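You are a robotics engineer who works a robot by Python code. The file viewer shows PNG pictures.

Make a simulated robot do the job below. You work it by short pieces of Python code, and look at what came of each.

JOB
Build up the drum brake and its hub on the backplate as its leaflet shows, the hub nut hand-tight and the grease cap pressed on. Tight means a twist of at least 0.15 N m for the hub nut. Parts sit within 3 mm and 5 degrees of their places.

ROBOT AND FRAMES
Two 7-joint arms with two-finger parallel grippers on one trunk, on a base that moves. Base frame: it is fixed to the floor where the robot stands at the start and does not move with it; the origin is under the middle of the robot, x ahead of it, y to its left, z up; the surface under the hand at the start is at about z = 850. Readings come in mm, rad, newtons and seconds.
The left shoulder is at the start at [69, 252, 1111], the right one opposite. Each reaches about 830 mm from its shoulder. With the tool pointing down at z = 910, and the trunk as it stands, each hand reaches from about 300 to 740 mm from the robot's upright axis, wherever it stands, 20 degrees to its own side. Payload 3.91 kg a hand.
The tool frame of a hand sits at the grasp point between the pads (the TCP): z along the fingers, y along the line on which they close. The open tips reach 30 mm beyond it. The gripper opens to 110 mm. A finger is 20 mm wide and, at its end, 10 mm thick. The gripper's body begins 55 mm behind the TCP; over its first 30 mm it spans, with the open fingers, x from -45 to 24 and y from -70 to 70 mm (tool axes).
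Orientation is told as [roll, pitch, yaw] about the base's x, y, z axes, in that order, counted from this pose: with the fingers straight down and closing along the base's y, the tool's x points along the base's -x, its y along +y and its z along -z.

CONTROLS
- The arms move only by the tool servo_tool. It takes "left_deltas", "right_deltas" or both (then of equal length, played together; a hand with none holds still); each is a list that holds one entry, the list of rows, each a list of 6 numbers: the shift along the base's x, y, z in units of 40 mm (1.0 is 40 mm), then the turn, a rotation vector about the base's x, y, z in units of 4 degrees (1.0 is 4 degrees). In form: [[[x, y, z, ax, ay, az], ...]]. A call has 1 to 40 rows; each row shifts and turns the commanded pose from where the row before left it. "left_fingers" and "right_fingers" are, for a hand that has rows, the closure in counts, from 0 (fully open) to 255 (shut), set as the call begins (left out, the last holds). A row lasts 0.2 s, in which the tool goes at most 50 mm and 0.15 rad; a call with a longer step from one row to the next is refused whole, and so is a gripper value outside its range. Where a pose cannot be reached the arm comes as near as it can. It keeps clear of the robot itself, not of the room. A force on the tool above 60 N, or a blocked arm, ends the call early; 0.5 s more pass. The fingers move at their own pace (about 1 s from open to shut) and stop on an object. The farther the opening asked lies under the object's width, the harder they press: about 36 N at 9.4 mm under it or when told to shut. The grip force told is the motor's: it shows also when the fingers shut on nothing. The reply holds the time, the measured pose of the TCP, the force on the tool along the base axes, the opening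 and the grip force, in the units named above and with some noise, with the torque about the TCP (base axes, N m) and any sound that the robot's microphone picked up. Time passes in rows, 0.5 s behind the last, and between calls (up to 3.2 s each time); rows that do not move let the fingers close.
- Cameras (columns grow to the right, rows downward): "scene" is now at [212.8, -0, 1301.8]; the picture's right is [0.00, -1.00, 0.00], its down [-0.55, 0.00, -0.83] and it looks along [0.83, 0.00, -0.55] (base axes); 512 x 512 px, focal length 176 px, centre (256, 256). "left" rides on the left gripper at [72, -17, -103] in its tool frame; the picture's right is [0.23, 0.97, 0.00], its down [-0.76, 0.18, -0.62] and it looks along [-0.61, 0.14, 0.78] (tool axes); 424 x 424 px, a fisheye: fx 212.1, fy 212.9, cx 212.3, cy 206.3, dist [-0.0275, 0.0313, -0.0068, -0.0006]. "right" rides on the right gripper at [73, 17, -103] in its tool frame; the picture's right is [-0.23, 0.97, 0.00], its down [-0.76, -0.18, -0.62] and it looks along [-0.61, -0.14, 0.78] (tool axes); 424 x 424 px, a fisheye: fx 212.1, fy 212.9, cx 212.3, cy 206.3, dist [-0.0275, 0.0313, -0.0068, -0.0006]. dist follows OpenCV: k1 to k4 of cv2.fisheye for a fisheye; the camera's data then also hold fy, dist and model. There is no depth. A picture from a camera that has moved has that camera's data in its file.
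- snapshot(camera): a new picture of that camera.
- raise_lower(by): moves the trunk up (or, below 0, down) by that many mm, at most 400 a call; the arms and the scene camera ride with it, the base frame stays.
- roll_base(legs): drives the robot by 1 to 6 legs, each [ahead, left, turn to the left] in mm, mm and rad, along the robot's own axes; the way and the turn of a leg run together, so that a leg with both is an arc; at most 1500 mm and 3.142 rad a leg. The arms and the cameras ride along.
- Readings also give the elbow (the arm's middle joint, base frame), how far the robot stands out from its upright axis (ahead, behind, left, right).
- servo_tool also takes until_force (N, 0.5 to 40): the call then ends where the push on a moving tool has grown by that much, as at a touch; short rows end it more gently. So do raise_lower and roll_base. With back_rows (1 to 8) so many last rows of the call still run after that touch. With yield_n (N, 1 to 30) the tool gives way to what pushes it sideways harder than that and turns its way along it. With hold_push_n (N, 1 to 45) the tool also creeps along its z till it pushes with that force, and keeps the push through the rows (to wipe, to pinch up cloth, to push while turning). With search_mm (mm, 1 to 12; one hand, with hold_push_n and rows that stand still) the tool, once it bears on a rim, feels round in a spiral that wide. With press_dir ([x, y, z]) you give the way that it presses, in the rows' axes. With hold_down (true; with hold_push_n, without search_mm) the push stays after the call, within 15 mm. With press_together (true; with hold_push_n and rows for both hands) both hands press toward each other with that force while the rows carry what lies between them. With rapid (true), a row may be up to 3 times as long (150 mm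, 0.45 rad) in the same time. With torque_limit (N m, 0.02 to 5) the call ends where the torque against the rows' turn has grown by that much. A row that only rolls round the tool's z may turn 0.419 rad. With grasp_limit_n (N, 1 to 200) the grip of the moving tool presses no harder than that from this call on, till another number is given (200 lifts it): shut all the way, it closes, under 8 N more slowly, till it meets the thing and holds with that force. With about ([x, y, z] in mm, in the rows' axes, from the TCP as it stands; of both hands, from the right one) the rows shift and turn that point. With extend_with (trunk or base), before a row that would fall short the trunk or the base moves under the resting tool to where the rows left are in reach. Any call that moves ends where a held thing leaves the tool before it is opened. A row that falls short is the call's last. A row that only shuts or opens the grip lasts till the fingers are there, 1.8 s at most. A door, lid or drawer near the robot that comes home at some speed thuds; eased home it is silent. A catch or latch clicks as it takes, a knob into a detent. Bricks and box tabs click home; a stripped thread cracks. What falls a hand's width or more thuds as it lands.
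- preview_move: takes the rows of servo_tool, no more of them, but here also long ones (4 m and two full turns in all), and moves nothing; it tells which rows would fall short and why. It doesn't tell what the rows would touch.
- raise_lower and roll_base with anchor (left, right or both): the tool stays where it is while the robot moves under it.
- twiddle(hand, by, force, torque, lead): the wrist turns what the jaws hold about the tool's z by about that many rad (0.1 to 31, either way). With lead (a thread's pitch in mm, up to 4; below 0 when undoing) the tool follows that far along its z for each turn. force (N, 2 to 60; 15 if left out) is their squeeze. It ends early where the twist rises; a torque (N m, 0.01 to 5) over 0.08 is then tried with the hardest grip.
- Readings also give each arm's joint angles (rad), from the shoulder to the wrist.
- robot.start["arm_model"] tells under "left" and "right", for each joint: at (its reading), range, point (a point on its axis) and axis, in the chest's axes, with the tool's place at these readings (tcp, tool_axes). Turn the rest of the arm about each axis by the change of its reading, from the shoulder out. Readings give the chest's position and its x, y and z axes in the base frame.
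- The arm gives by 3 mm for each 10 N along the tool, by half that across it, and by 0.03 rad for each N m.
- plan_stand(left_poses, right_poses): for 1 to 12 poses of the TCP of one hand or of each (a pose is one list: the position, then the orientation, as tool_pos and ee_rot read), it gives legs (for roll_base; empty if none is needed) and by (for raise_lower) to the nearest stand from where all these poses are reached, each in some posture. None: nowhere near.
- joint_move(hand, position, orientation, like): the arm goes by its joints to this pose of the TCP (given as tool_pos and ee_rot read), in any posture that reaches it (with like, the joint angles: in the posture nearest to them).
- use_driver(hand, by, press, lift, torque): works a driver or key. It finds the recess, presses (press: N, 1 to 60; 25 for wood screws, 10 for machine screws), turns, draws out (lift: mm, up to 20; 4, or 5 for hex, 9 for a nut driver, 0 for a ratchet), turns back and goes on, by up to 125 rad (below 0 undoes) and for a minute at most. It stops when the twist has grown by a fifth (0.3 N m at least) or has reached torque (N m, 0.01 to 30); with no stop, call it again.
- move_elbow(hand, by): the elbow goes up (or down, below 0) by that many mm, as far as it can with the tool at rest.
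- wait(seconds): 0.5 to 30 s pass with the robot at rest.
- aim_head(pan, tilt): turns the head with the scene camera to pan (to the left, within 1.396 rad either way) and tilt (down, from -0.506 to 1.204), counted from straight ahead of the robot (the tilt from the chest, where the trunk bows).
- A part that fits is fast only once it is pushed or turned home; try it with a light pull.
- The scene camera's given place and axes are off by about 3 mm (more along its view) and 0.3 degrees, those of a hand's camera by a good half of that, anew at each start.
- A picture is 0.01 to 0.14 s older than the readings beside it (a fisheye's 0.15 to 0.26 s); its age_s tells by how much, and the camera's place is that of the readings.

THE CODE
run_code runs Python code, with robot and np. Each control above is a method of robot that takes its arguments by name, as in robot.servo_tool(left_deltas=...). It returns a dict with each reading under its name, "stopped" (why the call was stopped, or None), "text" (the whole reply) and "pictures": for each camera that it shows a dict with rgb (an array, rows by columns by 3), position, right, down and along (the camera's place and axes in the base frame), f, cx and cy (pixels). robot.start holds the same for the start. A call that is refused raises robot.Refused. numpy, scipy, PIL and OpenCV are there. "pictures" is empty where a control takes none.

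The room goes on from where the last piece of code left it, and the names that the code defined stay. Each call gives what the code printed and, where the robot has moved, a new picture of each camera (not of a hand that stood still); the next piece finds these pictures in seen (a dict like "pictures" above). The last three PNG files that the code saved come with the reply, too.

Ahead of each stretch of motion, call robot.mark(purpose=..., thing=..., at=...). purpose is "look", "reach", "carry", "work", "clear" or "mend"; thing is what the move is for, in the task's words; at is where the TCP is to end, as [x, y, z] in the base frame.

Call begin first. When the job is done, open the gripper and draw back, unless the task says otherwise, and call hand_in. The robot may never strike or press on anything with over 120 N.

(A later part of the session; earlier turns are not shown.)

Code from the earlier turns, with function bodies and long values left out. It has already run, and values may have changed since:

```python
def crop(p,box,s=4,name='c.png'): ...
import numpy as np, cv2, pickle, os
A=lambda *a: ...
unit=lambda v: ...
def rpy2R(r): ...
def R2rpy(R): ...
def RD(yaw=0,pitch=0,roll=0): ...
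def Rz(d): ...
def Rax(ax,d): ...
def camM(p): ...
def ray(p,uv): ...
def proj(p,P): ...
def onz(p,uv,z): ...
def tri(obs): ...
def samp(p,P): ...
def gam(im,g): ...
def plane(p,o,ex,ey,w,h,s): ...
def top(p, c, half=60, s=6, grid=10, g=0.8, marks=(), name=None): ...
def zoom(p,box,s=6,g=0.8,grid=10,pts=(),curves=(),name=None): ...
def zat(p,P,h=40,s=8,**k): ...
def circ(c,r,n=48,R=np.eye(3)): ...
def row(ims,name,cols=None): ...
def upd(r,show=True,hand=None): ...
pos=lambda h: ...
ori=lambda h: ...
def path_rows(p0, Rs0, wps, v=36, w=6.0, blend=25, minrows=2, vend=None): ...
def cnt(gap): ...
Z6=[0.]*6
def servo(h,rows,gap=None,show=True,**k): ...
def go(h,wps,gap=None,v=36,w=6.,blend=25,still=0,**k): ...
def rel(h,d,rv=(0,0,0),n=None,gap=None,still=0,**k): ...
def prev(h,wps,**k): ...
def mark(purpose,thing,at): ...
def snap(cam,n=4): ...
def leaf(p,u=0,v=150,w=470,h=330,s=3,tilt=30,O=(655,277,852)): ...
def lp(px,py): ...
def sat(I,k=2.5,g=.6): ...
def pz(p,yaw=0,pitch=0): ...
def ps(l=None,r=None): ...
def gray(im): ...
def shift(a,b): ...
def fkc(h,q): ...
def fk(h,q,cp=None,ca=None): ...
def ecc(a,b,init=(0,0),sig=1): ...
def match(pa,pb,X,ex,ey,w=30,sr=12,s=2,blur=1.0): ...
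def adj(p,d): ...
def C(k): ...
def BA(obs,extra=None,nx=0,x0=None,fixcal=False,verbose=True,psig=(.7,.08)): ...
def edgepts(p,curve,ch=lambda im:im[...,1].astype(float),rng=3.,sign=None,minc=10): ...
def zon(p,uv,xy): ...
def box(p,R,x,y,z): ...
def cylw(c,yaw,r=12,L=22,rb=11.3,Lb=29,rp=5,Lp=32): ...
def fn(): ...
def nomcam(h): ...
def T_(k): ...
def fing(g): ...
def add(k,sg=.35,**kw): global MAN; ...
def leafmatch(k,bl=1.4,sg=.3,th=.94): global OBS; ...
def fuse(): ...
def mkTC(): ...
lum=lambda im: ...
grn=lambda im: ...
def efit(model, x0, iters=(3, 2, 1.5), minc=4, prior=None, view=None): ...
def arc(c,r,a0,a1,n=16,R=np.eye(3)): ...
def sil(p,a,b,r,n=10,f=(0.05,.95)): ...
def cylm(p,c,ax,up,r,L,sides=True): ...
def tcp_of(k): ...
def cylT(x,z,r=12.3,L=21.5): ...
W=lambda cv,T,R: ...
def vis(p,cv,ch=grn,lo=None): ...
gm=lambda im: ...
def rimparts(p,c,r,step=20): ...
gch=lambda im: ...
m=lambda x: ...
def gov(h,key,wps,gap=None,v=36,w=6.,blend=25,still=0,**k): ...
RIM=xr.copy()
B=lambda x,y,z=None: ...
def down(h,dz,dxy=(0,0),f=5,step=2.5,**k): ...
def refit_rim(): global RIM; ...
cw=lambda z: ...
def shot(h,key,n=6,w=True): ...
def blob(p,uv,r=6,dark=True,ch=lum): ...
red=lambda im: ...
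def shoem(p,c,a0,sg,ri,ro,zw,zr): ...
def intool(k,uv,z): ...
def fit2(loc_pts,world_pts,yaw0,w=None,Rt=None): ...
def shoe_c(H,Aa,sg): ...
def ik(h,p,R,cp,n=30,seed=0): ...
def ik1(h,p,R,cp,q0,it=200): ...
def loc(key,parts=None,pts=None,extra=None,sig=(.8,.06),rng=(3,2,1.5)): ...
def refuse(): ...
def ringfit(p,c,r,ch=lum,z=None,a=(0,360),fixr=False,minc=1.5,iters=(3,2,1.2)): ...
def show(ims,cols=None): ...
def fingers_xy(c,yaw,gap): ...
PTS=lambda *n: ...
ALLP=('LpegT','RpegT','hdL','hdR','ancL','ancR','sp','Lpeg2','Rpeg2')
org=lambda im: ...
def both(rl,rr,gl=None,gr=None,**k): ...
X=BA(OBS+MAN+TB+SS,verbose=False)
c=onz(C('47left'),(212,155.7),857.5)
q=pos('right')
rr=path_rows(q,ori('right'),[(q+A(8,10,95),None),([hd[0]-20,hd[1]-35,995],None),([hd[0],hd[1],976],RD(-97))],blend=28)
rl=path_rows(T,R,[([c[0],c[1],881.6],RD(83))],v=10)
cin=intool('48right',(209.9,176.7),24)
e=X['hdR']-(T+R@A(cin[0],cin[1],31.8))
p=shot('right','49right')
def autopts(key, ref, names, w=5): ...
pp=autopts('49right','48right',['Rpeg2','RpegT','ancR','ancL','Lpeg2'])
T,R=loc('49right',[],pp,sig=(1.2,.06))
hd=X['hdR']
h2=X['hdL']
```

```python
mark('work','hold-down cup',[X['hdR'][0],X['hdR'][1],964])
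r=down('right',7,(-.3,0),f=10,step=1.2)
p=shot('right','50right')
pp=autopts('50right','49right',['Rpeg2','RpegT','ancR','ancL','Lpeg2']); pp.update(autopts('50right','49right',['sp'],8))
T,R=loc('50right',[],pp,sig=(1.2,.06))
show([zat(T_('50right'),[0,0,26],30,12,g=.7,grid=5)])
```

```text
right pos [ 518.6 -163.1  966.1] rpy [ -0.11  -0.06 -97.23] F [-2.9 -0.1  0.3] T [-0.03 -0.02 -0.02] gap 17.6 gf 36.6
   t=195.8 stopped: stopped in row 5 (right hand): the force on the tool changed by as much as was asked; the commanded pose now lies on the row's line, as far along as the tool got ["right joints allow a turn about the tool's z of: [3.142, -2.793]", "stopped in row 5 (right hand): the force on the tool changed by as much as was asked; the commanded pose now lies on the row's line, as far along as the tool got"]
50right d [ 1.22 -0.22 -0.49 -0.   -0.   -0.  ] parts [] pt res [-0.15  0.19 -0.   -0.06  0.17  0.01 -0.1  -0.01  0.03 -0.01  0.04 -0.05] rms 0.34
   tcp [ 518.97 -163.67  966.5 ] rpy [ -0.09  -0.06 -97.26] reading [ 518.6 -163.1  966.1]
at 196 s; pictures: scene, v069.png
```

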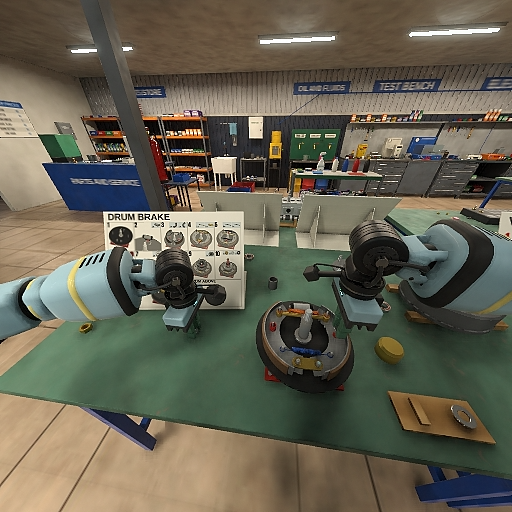

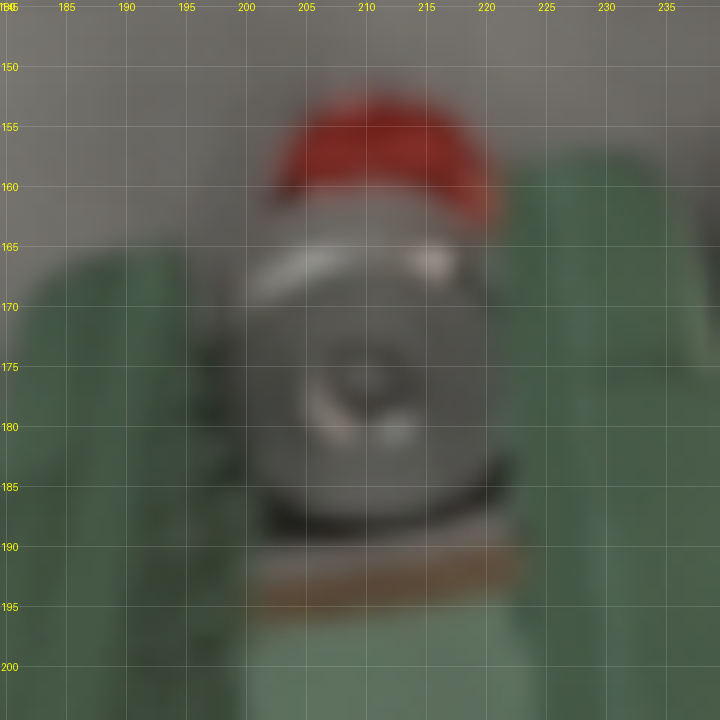

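```python
b1=tri([(C('17scene'),(357.6,324.8)),(C('26right'),(385.5,156)),(C('6right'),(212.4,169.7))]); print(b1)
b2=tri([(C('17scene'),(221,265.8)),(C('11left'),(20,174)),(C('18scene'),(216,288))]); print(b2)
c1=b1[0]; c2=b2[0]
show([top(C(k),c,half=35,s=6,grid=10) for k,c in(('18scene',c1),('22right',c1),('30right',c1),('6right',c1),('18scene',c2),('6left',c2),('8left',c2),('17scene',c2))],4)
sp=X['sp']; cs=[circ([sp[0],sp[1],z],r) for z,r in((899,19),(909,19),(909,12.5),(966,12.5),(969,10),(969,8.5),(991,8.5),(993.4,6.5))]
show([zat(C('11left'),[sp[0],sp[1],955],55,8,curves=cs),zat(C('8left'),[sp[0],sp[1],945],55,8,curves=cs)])
```

```text
(array([ 655.21, -377.9 ,  862.07]), [0.09, 0.27, 0.25])
(array([942.09,  54.35, 852.75]), [0.53, 1.33, 0.33])
at 196 s; pictures: v070.png, v071.png
```

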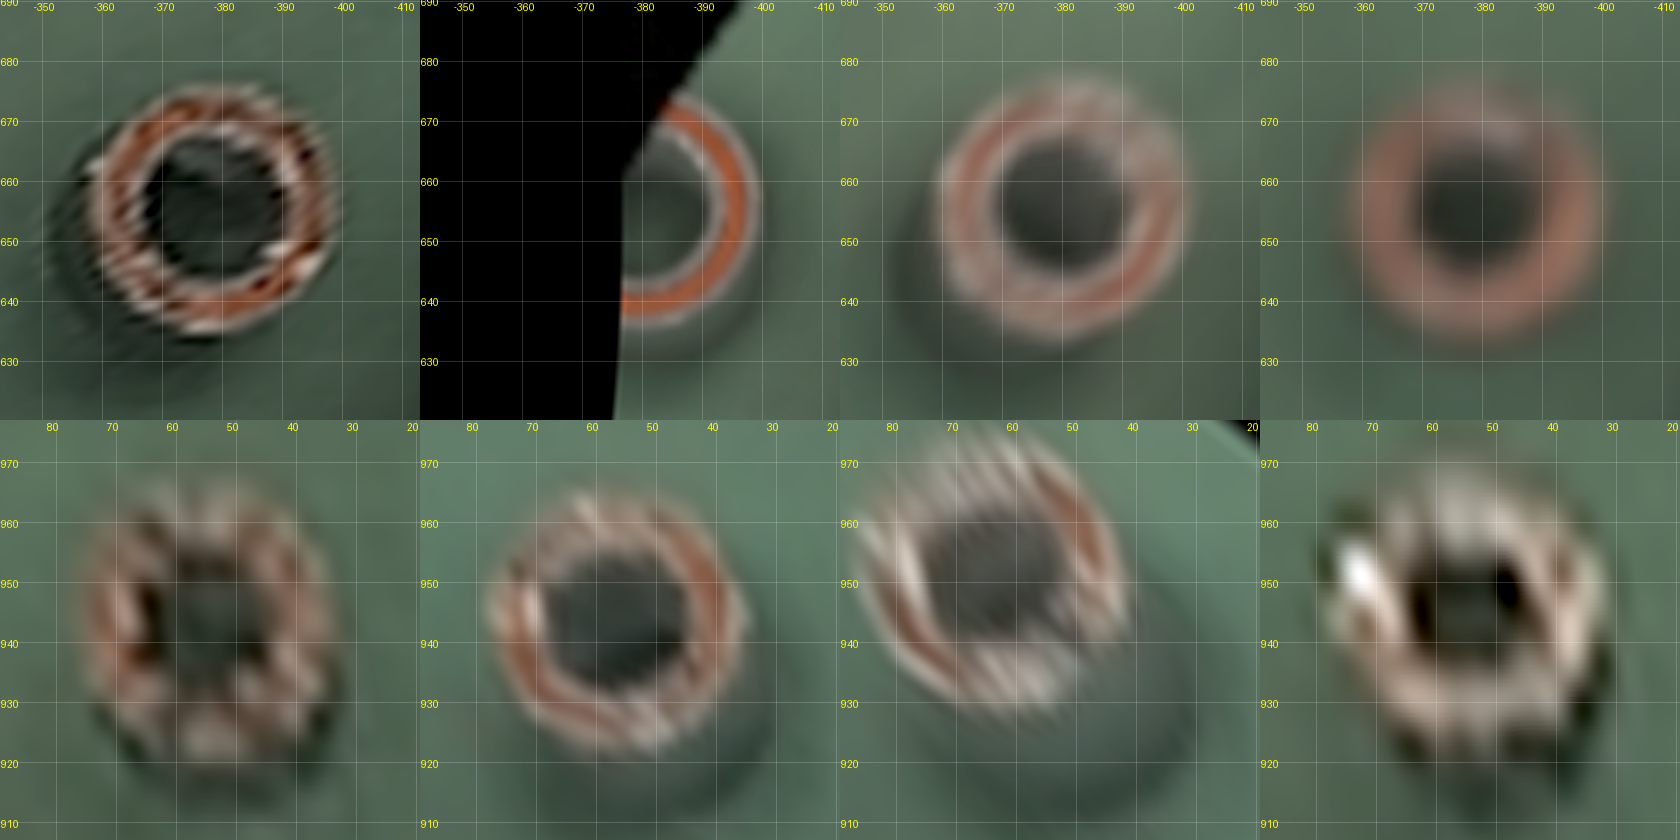

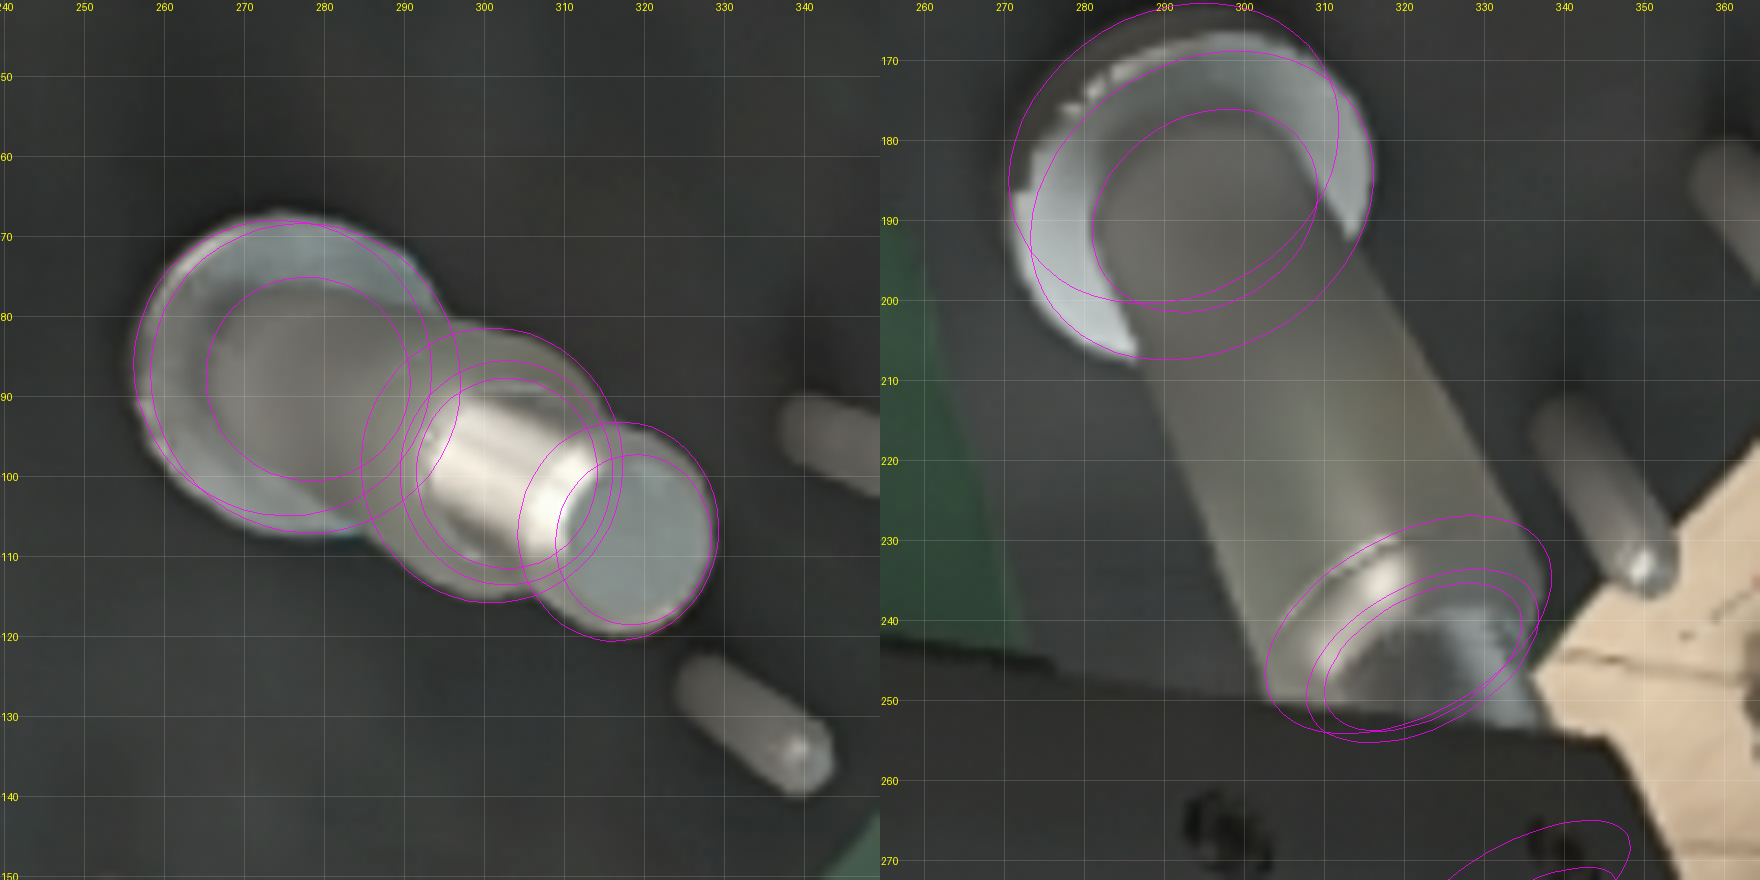

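```python
mark('clear','hold-down cup',[519,-164,1000])
rel('right',[0,0,0],n=2,gap=28)
q=pos('right'); ql=pos('left'); hd=X['hdL']; c1=A(655.3,-378,862)
wr=[(q+A(0,-3,35),None),([c1[0]-25,c1[1]+35,985],RD(-20)),([c1[0],c1[1],922],RD(-7))]
wl=[(ql+A(-3,-8,95),None),([hd[0]+3,hd[1]+35,995],RD(83)),([hd[0],hd[1],976.5],RD(83))]
mark('carry','hold-down cup',[hd[0],hd[1],976.5])
rr=path_rows(q,ori('right'),wr,blend=15,v=32); rl=[Z6]*2+path_rows(ql,ori('left'),wl,blend=25,v=28)
both(rl[:3],rr[:3]); both(rl[3:],rr[3:],gr=58)
p=shot('left','51left'); shot('right','51right',w=False); shot('scene','51scene',w=False)
pp=autopts('51left','45left',['Rpeg2','LpegT','ancR','ancL','Lpeg2']); pp.update(autopts('51left','45left',['sp'],8)); print(pp)
T,R=loc('51left',[],pp,sig=(1.2,.06))
show([zat(T_('51left'),[0,0,26],25,12,g=.7,curves=[circ([0,0,24],9.3),circ([0,0,24],3.2)],grid=5),zoom(C('51left'),(120,10,360,210),4,g=.7,pts=PTS(*ALLP)),zat(C('51right'),c1,40,8,curves=[circ(c1,20),circ(c1,12.5),circ(c1-A(0,0,12),20)])],2)
```

```text
right pos [ 520.6 -165.   967.4] rpy [ -0.11  -0.06 -97.23] F [-0.2  0.6 -0.7] T [ 0.03 -0.03  0.01] gap 27.6 gf 0.0
   t=197.0 stopped: None ["right joints allow a turn about the tool's z of: [3.142, -2.793]"]
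left pos [571.3 191.7 888.8] rpy [-0.11  0.11 82.39] F [-0.2 -0.2 -0.4] T [0.03 0.03 0.03] gap 17.6 gf 35.8
right pos [ 526.4 -178.9  999.4] rpy [ -0.11  -0.17 -92.25] F [-0.2  0.3 -0.2] T [-0.02 -0.01  0.  ] gap 27.6 gf 0.0
   t=198.1 stopped: None ["left joints allow a turn about the tool's z of: [2.443, -3.491]", "right joints allow a turn about the tool's z of: [3.316, -2.618]"]
left pos [537.2 -17.4 977.6] rpy [-0.06  0.06 83.02] F [-0.1  0.7  0.2] T [ 0.   -0.01  0.02] gap 17.6 gf 35.8
right pos [ 655.1 -378.   921.2] rpy [-0.11  0.11 -6.93] F [-0.4 -0.5 -0.4] T [0.01 0.03 0.01] gap 57.7 gf 0.0
   t=201.7 stopped: None ["left joints allow a turn about the tool's z of: [2.618, -3.665]", "right joints allow a turn about the tool's z of: [5.585, -0.349]"]
{'Rpeg2': array([322.99,  30.9 ]), 'LpegT': array([155.43, 139.19]), 'ancR': array([335.35,  78.81]), 'ancL': array([317.57, 124.19]), 'Lpeg2': array([280.08, 150.15]), 'sp': array([256.04,  71.64])}
51left d [-0.47 -0.66  0.25  0.01 -0.01 -0.04] parts [] pt res [ 0.09  0.01 -0.03  0.51 -0.2  -0.3  -0.1  -0.15 -0.05 -0.15  0.15  0.07] rms 0.52
   tcp [536.99 -17.1  976.71] rpy [ 0.01  0.08 83.06] reading [537.1 -17.5 977.2]
at 202 s; pictures: scene, right, left, v072.png
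```

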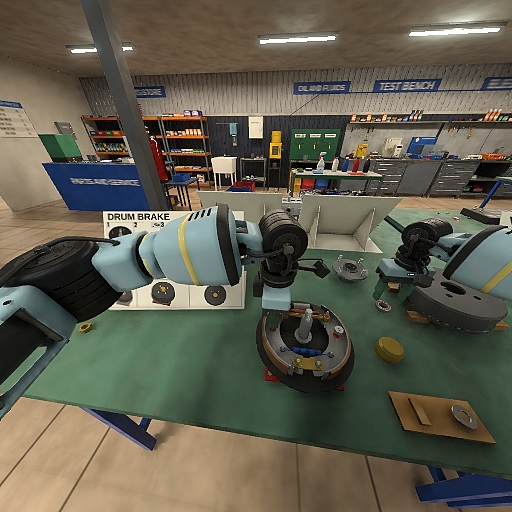

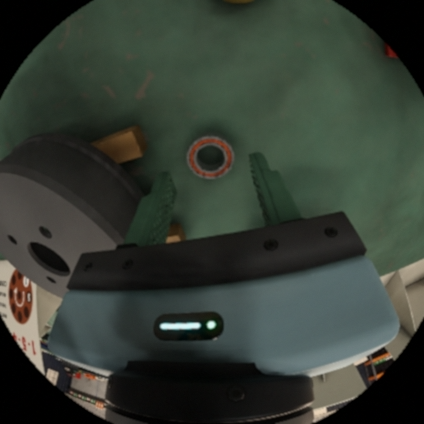

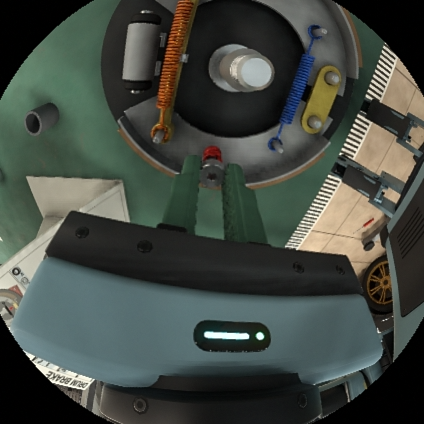

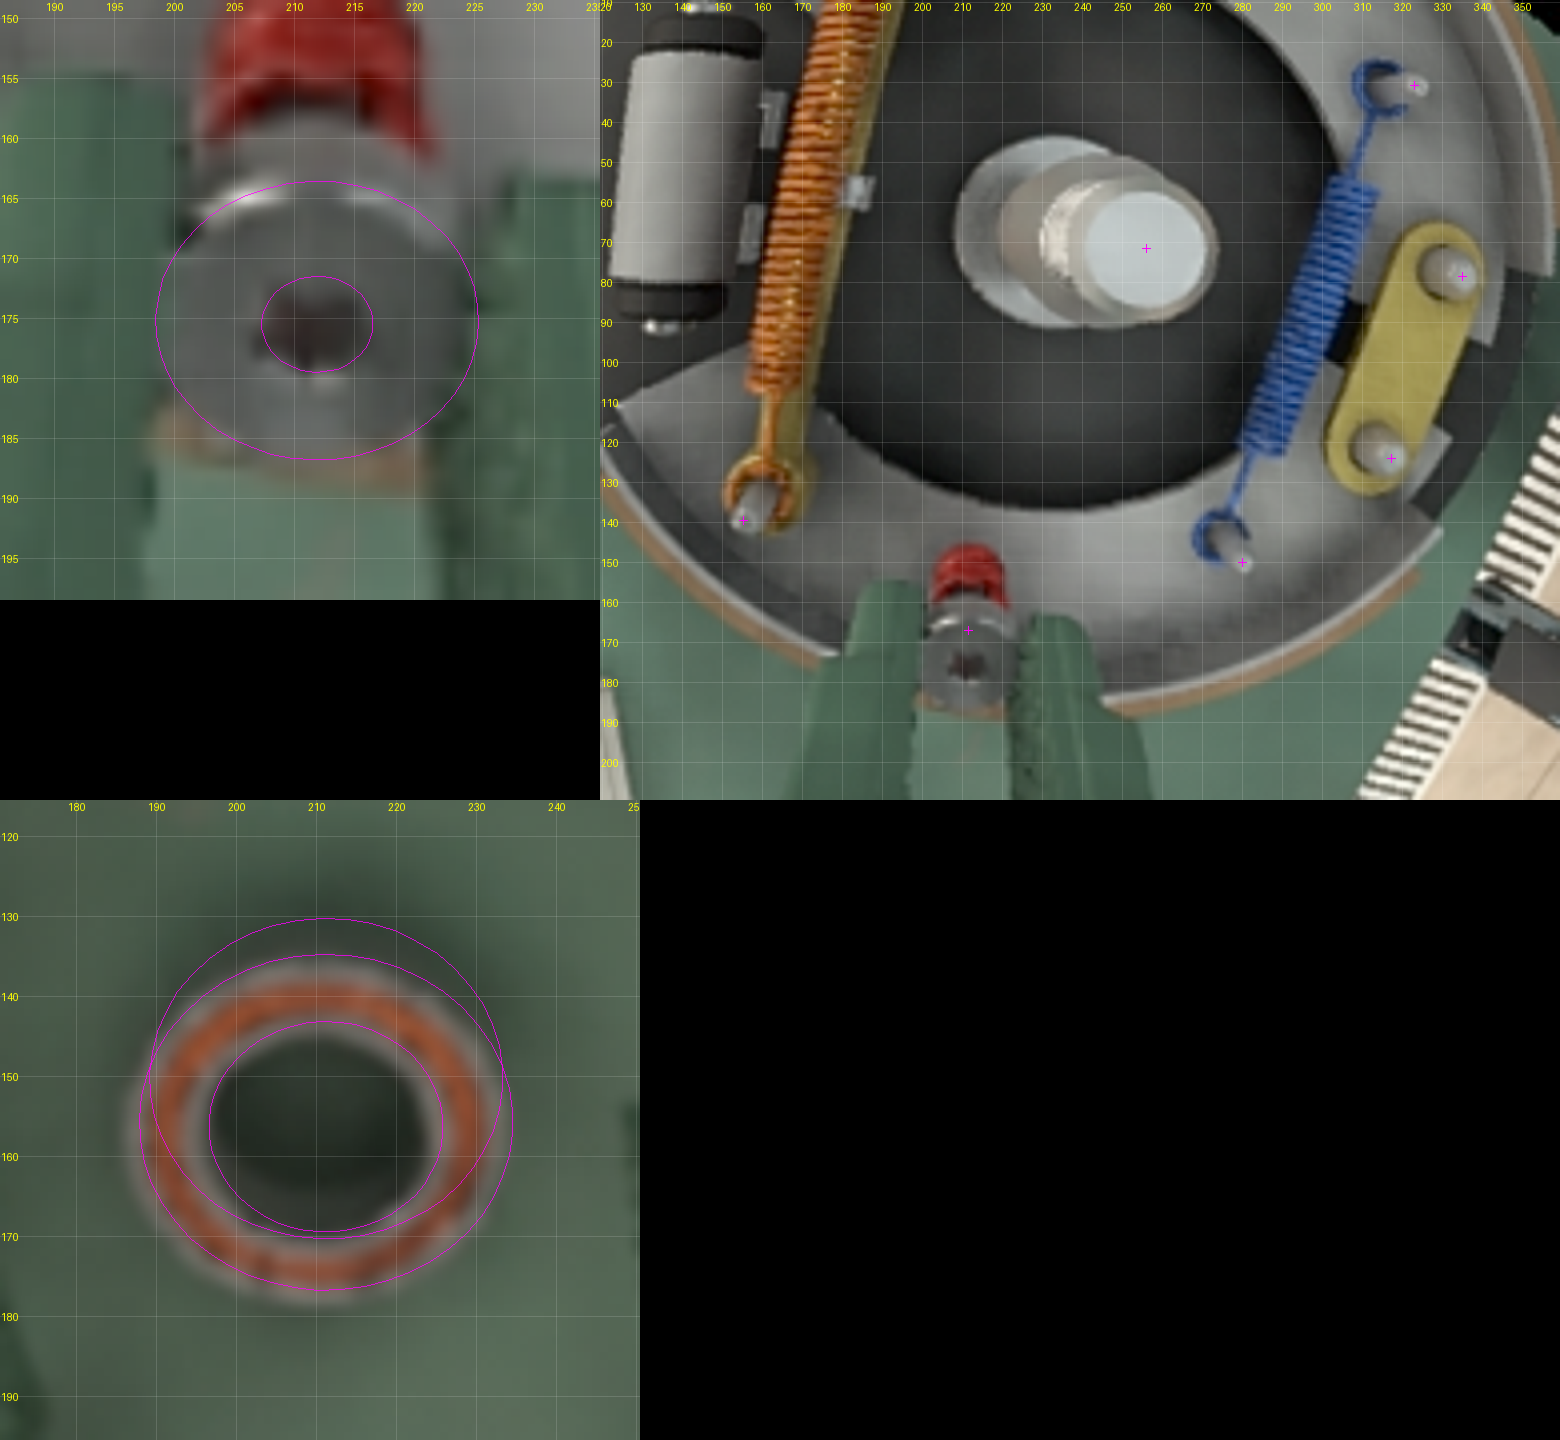

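```python
cin=intool('51left',(211.3,175.7),23.6); print(cin)
e=X['hdL']-(T+R@A(cin[0],cin[1],31.5)); print(e); assert np.linalg.norm(e[:2])<2
mark('work','hold-down cup',[X['hdL'][0],X['hdL'][1],965])
down('left',19,e[:2],f=9,step=1.6)
p=shot('left','52left')
pp=autopts('52left','51left',['Rpeg2','LpegT','ancR','ancL','Lpeg2']); pp.update(autopts('52left','51left',['sp'],8))
T,R=loc('52left',[],pp,sig=(1.2,.06))
show([zat(T_('52left'),[0,0,26],30,12,g=.7,grid=5)])
```

```text
[ 0.03 -0.46 23.6 ]
[-0.14  0.06 -4.65]
left pos [538.4 -17.5 964.7] rpy [ 0.    0.17 83.02] F [0.6 0.4 0.4] T [-0.03  0.02  0.02] gap 17.6 gf 36.3
   t=205.1 stopped: stopped in row 12 (left hand): the force on the tool changed by as much as was asked; the commanded pose now lies on the row's line, as far along as the tool got ["left joints allow a turn about the tool's z of: [2.618, -3.142]", 'heard: snap', "stopped in row 12 (left hand): the force on the tool changed by as much as was asked; the commanded pose now lies on the row's line, as far along as the tool got"]
52left d [ 0.41  0.4   0.67 -0.02  0.02  0.02] parts [] pt res [-0.08  0.1   0.12 -0.03  0.28  0.27 -0.02  0.1   0.23 -0.08 -0.24 -0.12] rms 0.44
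   tcp [536.54 -16.65 965.26] rpy [ 0.09  0.08 83.13] reading [538.4 -17.5 964.7]
at 206 s; pictures: scene, left, v073.png
```

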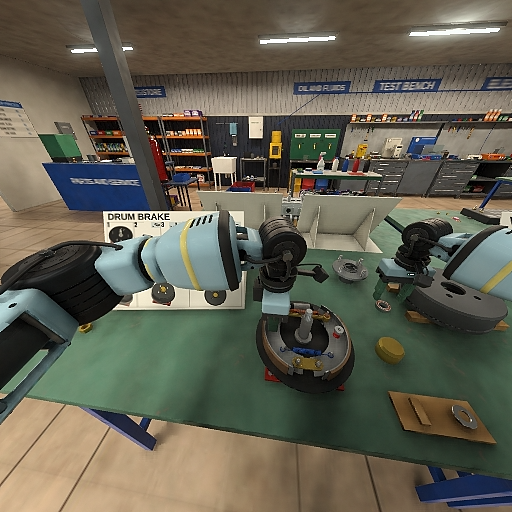

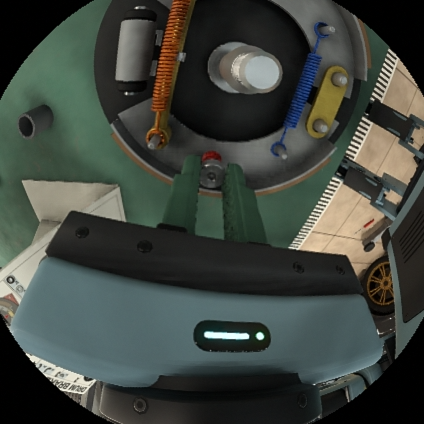

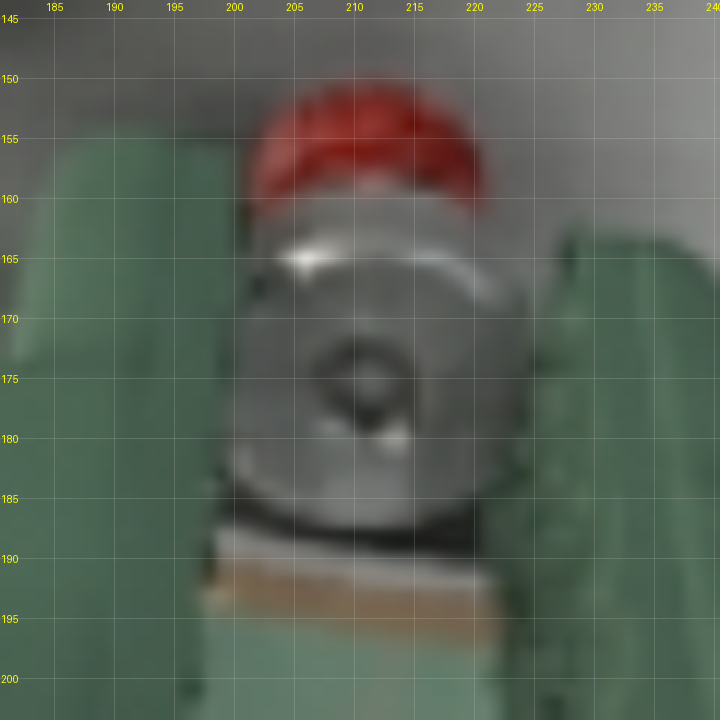

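```python
p=C('51right'); c,r1_=ringfit(p,onz(p,(209.9,156.8),862),18.3,org); print(c,r1_)
mark('clear','hold-down cup',[400,280,1075])
rel('left',[0,0,0],n=2,gap=28)
ql=pos('left'); T,R=tcp_of('51right')
rl=path_rows(ql,ori('left'),[(ql+A(0,3,40),None),([400,280,1075],RD(50))],blend=18)
rr=path_rows(T,R,[([c[0],c[1],885],RD(-7))],v=10)
mark('reach','inner bearing',[c[0],c[1],885])
both(rl,rr)
rel('right',[0,0,0],n=1,gap=0)
p=shot('right','53right')
cb_,r2_=ringfit(T_('53right'),A(0,0,23),18.3,org,a=(-50,50)); cb2,r3_=ringfit(T_('53right'),A(0,0,23),14.7,org)
show([zat(T_('53right'),[0,0,23],45,8,g=.7,curves=[circ(cb2,r3_),circ(cb2,20)])])
```

```text
fit [ 656.21 -379.42   18.1 ] rms 0.13 n [40]
[ 656.21 -379.42  862.  ] 18.095469077244854
left pos [537.2 -17.7 964.4] rpy [ 0.    0.06 83.14] F [-0.5 -0.5  0.5] T [0.01 0.   0.  ] gap 27.5 gf 0.0
   t=206.1 stopped: None ["left joints allow a turn about the tool's z of: [2.618, -3.142]"]
left pos [ 400.1  280.2 1076.8] rpy [-0.06  0.06 49.85] F [ 0.3  0.2 -0.1] T [ 0.   -0.03  0.01] gap 27.5 gf 0.0
right pos [ 656.5 -378.   884.5] rpy [-0.11  0.11 -7.05] F [-0.3 -0.6  0.1] T [ 0.03 -0.01 -0.04] gap 57.7 gf 0.0
   t=209.1 stopped: None ["left joints allow a turn about the tool's z of: [2.094, -4.014]", "right joints allow a turn about the tool's z of: [5.585, -0.349]"]
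right pos [ 656.7 -377.9  884.5] rpy [-0.11  0.   -7.05] F [ 0.7 -0.5  0.2] T [0.01 0.   0.02] gap 39.9 gf 36.3
   t=209.6 stopped: None ["right joints allow a turn about the tool's z of: [5.585, -0.349]"]
fit [ 0.29  0.29 17.59] rms 0.13 n [40]
fit [-0.07  0.25 14.87] rms 0.15 n [40]
at 210 s; pictures: scene, right, left, v074.png
```

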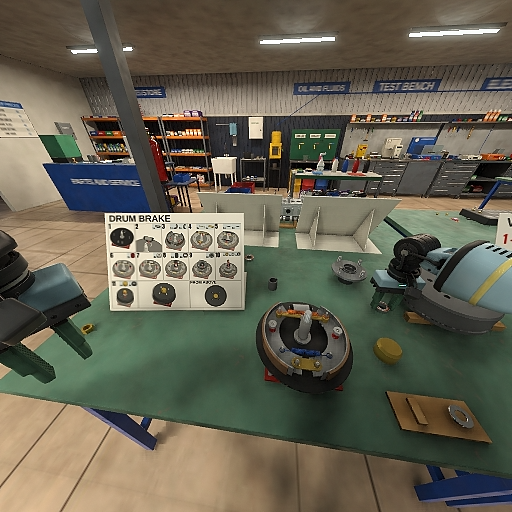

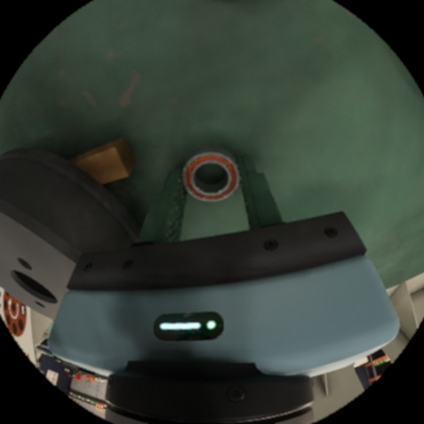

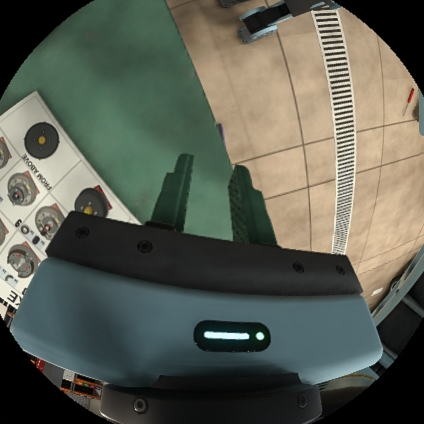

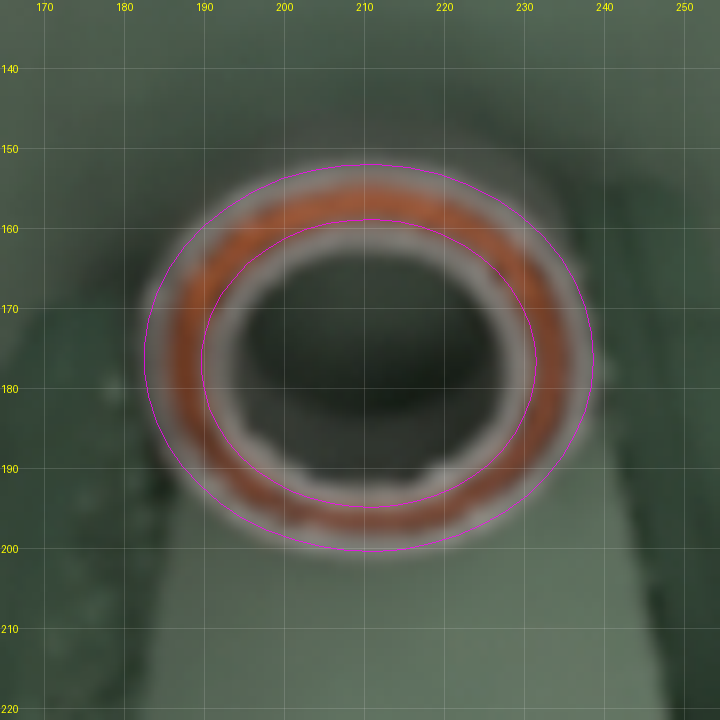

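```python
SP=A(527.6,-90.3)
mark('carry','inner bearing',[SP[0],SP[1],1011])
q=pos('right')
servo('right',path_rows(q,ori('right'),[(q+A(-5,10,110),None),([SP[0]+10,SP[1]-25,1052],None),([SP[0],SP[1],1036],RD(-7))],blend=22))
p=shot('right','54right')
show([zoom(p,(90,30,330,240),5,g=.7,pts=PTS(*ALLP),curves=[circ(RIM[:3],RIM[3],90)])])
```

```text
right pos [ 527.   -90.  1036.2] rpy [-0.23  0.   -7.05] F [-1.2  0.8 -0.7] T [-0.03  0.02 -0.01] gap 39.9 gf 36.3
   t=213.4 stopped: None ["right joints allow a turn about the tool's z of: [4.887, -1.222]"]
at 214 s; pictures: scene, right, v075.png
```

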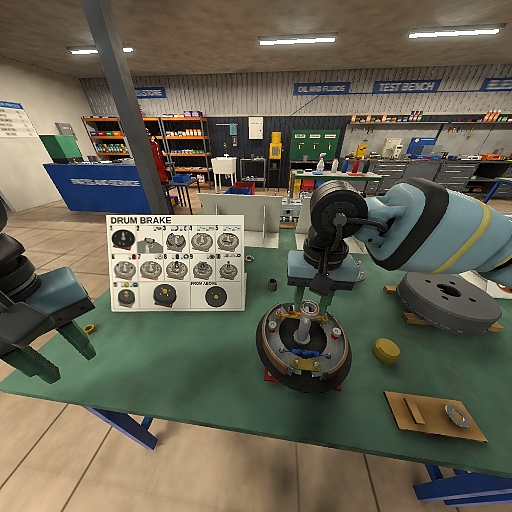

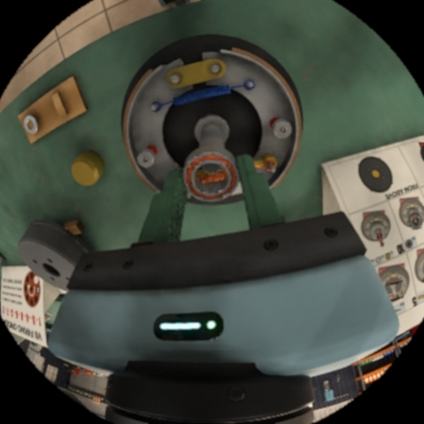

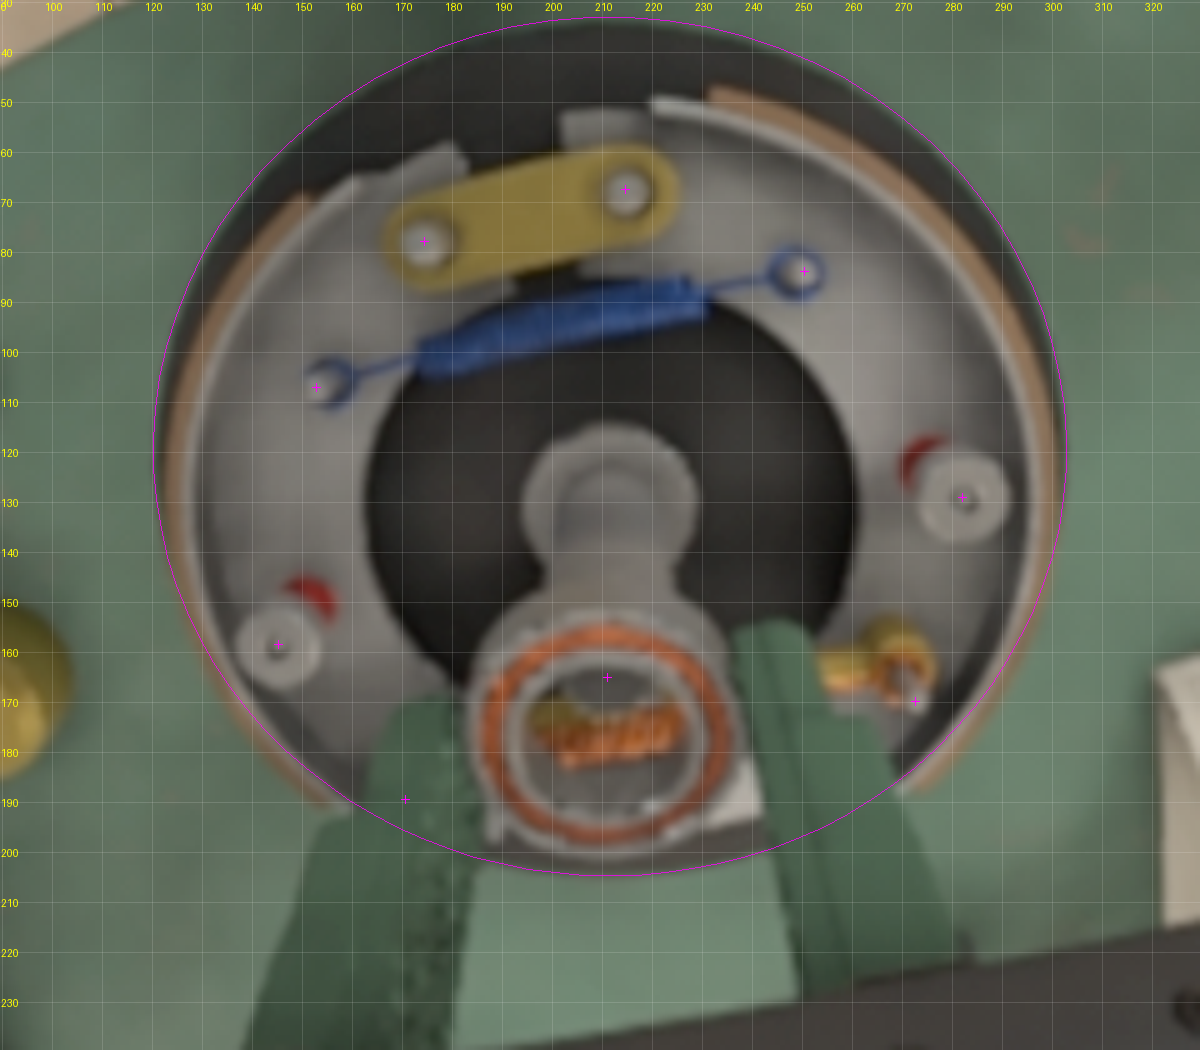

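```python
pp=dict(ancR=(174.4,78.2),ancL=(214.6,67.8),Lpeg2=(250,84.1),Rpeg2=(152.6,107.1),hdR=(145.1,158.9),hdL=(282.3,129.2),LpegT=(272.5,170))
T,R=loc('54right',[],pp,sig=(1.2,.06)); add('54right',.4,**pp)
e=SP-(T+R@A(0,.25,35))[:2]; print(e); assert np.linalg.norm(e)<2.5
mark('carry','inner bearing',[SP[0],SP[1],942])
n=25; rows=[[0,0,-4/40,0,0,0] for _ in range(n)]; rows[0][:2]=[float(e[0]/40),float(e[1]/40)]
servo('right',rows,until_force=7)
p=shot('right','55right')
show([zoom(p,(90,30,330,250),4,g=.7)])
```

```text
54right d [ 0.03 -0.28  0.01  0.   -0.    0.01] parts [] pt res [-0.14 -0.13 -0.09 -0.09  0.36  0.    0.19  0.25  0.01 -0.23 -0.28  0.02  0.01  0.15] rms 0.43
   tcp [ 527.14  -90.57 1036.34] rpy [-0.05 -0.   -7.1 ] reading [ 527.1  -90.1 1036. ]
[0.43 0.06]
right pos [527.4 -91.1 943.4] rpy [-0.11  0.   -7.05] F [0.1 0.1 0.3] T [-0.03 -0.03 -0.02] gap 39.9 gf 36.0
   t=219.5 stopped: stopped in row 25 (right hand): the force on the tool changed by as much as was asked; the commanded pose now lies on the row's line, as far along as the tool got ["right joints allow a turn about the tool's z of: [4.538, -1.222]", "stopped in row 25 (right hand): the force on the tool changed by as much as was asked; the commanded pose now lies on the row's line, as far along as the tool got"]
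at 220 s; pictures: scene, right, v076.png
```

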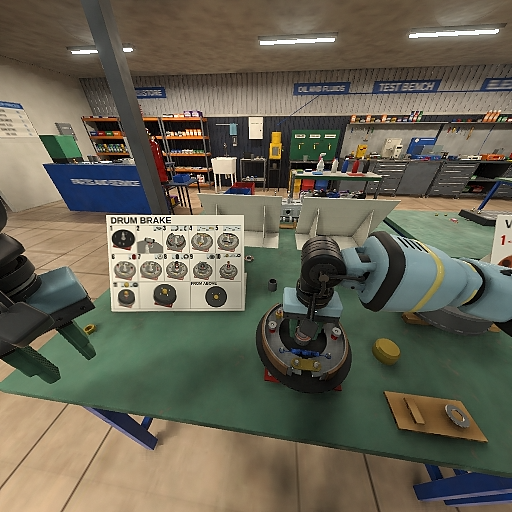

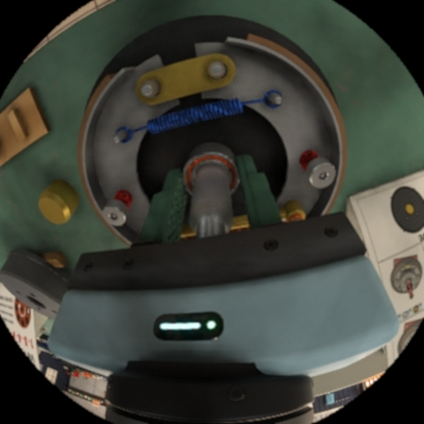

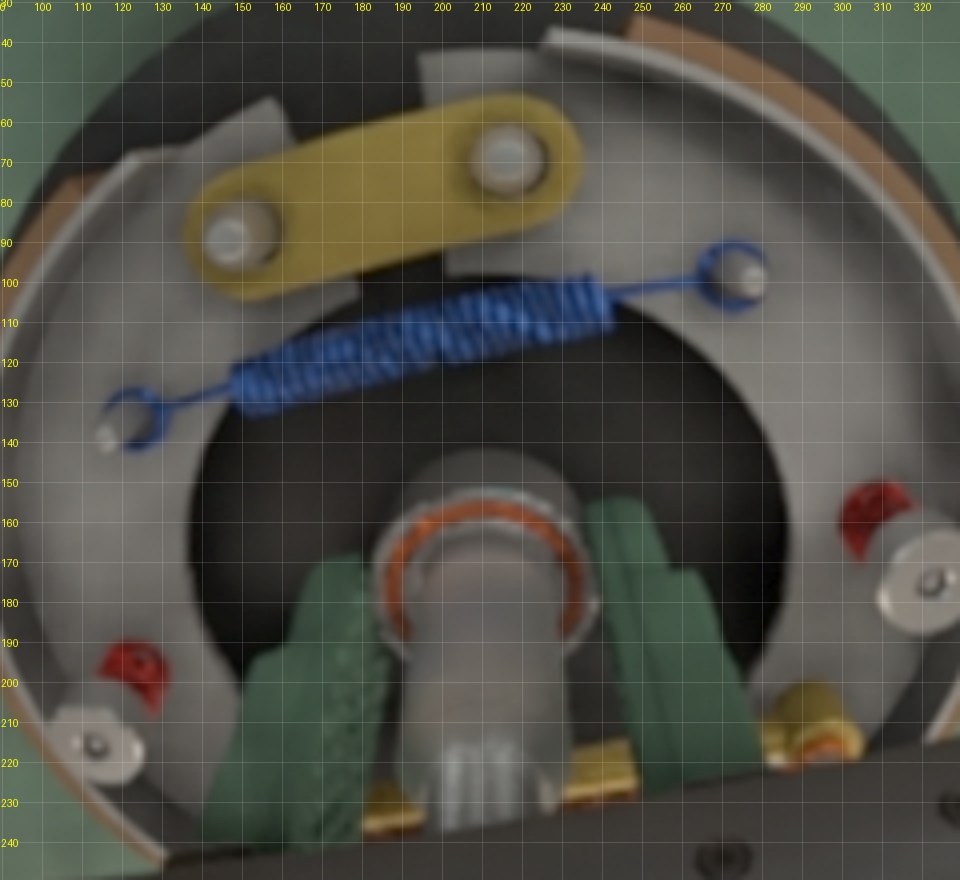

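```python
s1=tri([(C('41right'),(286.5,51.5)),(C('11left'),(78,126.5)),(C('18scene'),(237,332)),(C('45left'),(35.5,122.5))]); print(s1)
st=s1[0]
show([zat(C(k),st-A(0,0,15),h,s,curves=[circ(st,16),circ(st,12.5),circ([st[0],st[1],850],16)],grid=5) for k,h,s in(('41right',40,6),('11left',24,10),('19right',35,7),('18scene',15,16))])
hb=tri([(C('18scene'),(342.5,312.5)),(C('17scene'),(325.5,279.5)),(C('6right'),(246.5,221)),(C('39right'),(379,242))]); print(hb)
show([zat(C(k),hb[0]-A(0,0,10),h,s,grid=5,g=.7) for k,h,s in(('18scene',30,11),('6right',28,12),('39right',36,9),('25right',36,9),('0scene',22,15),('24right',36,9))],3)
```

```text
(array([750.27, -37.83, 884.31]), [4.7, 2.74, 0.81, 0.46])
(array([ 787.46, -319.71,  914.94]), [0.51, 0.11, 1.19, 1.14])
at 220 s; pictures: v077.png, v078.png
```

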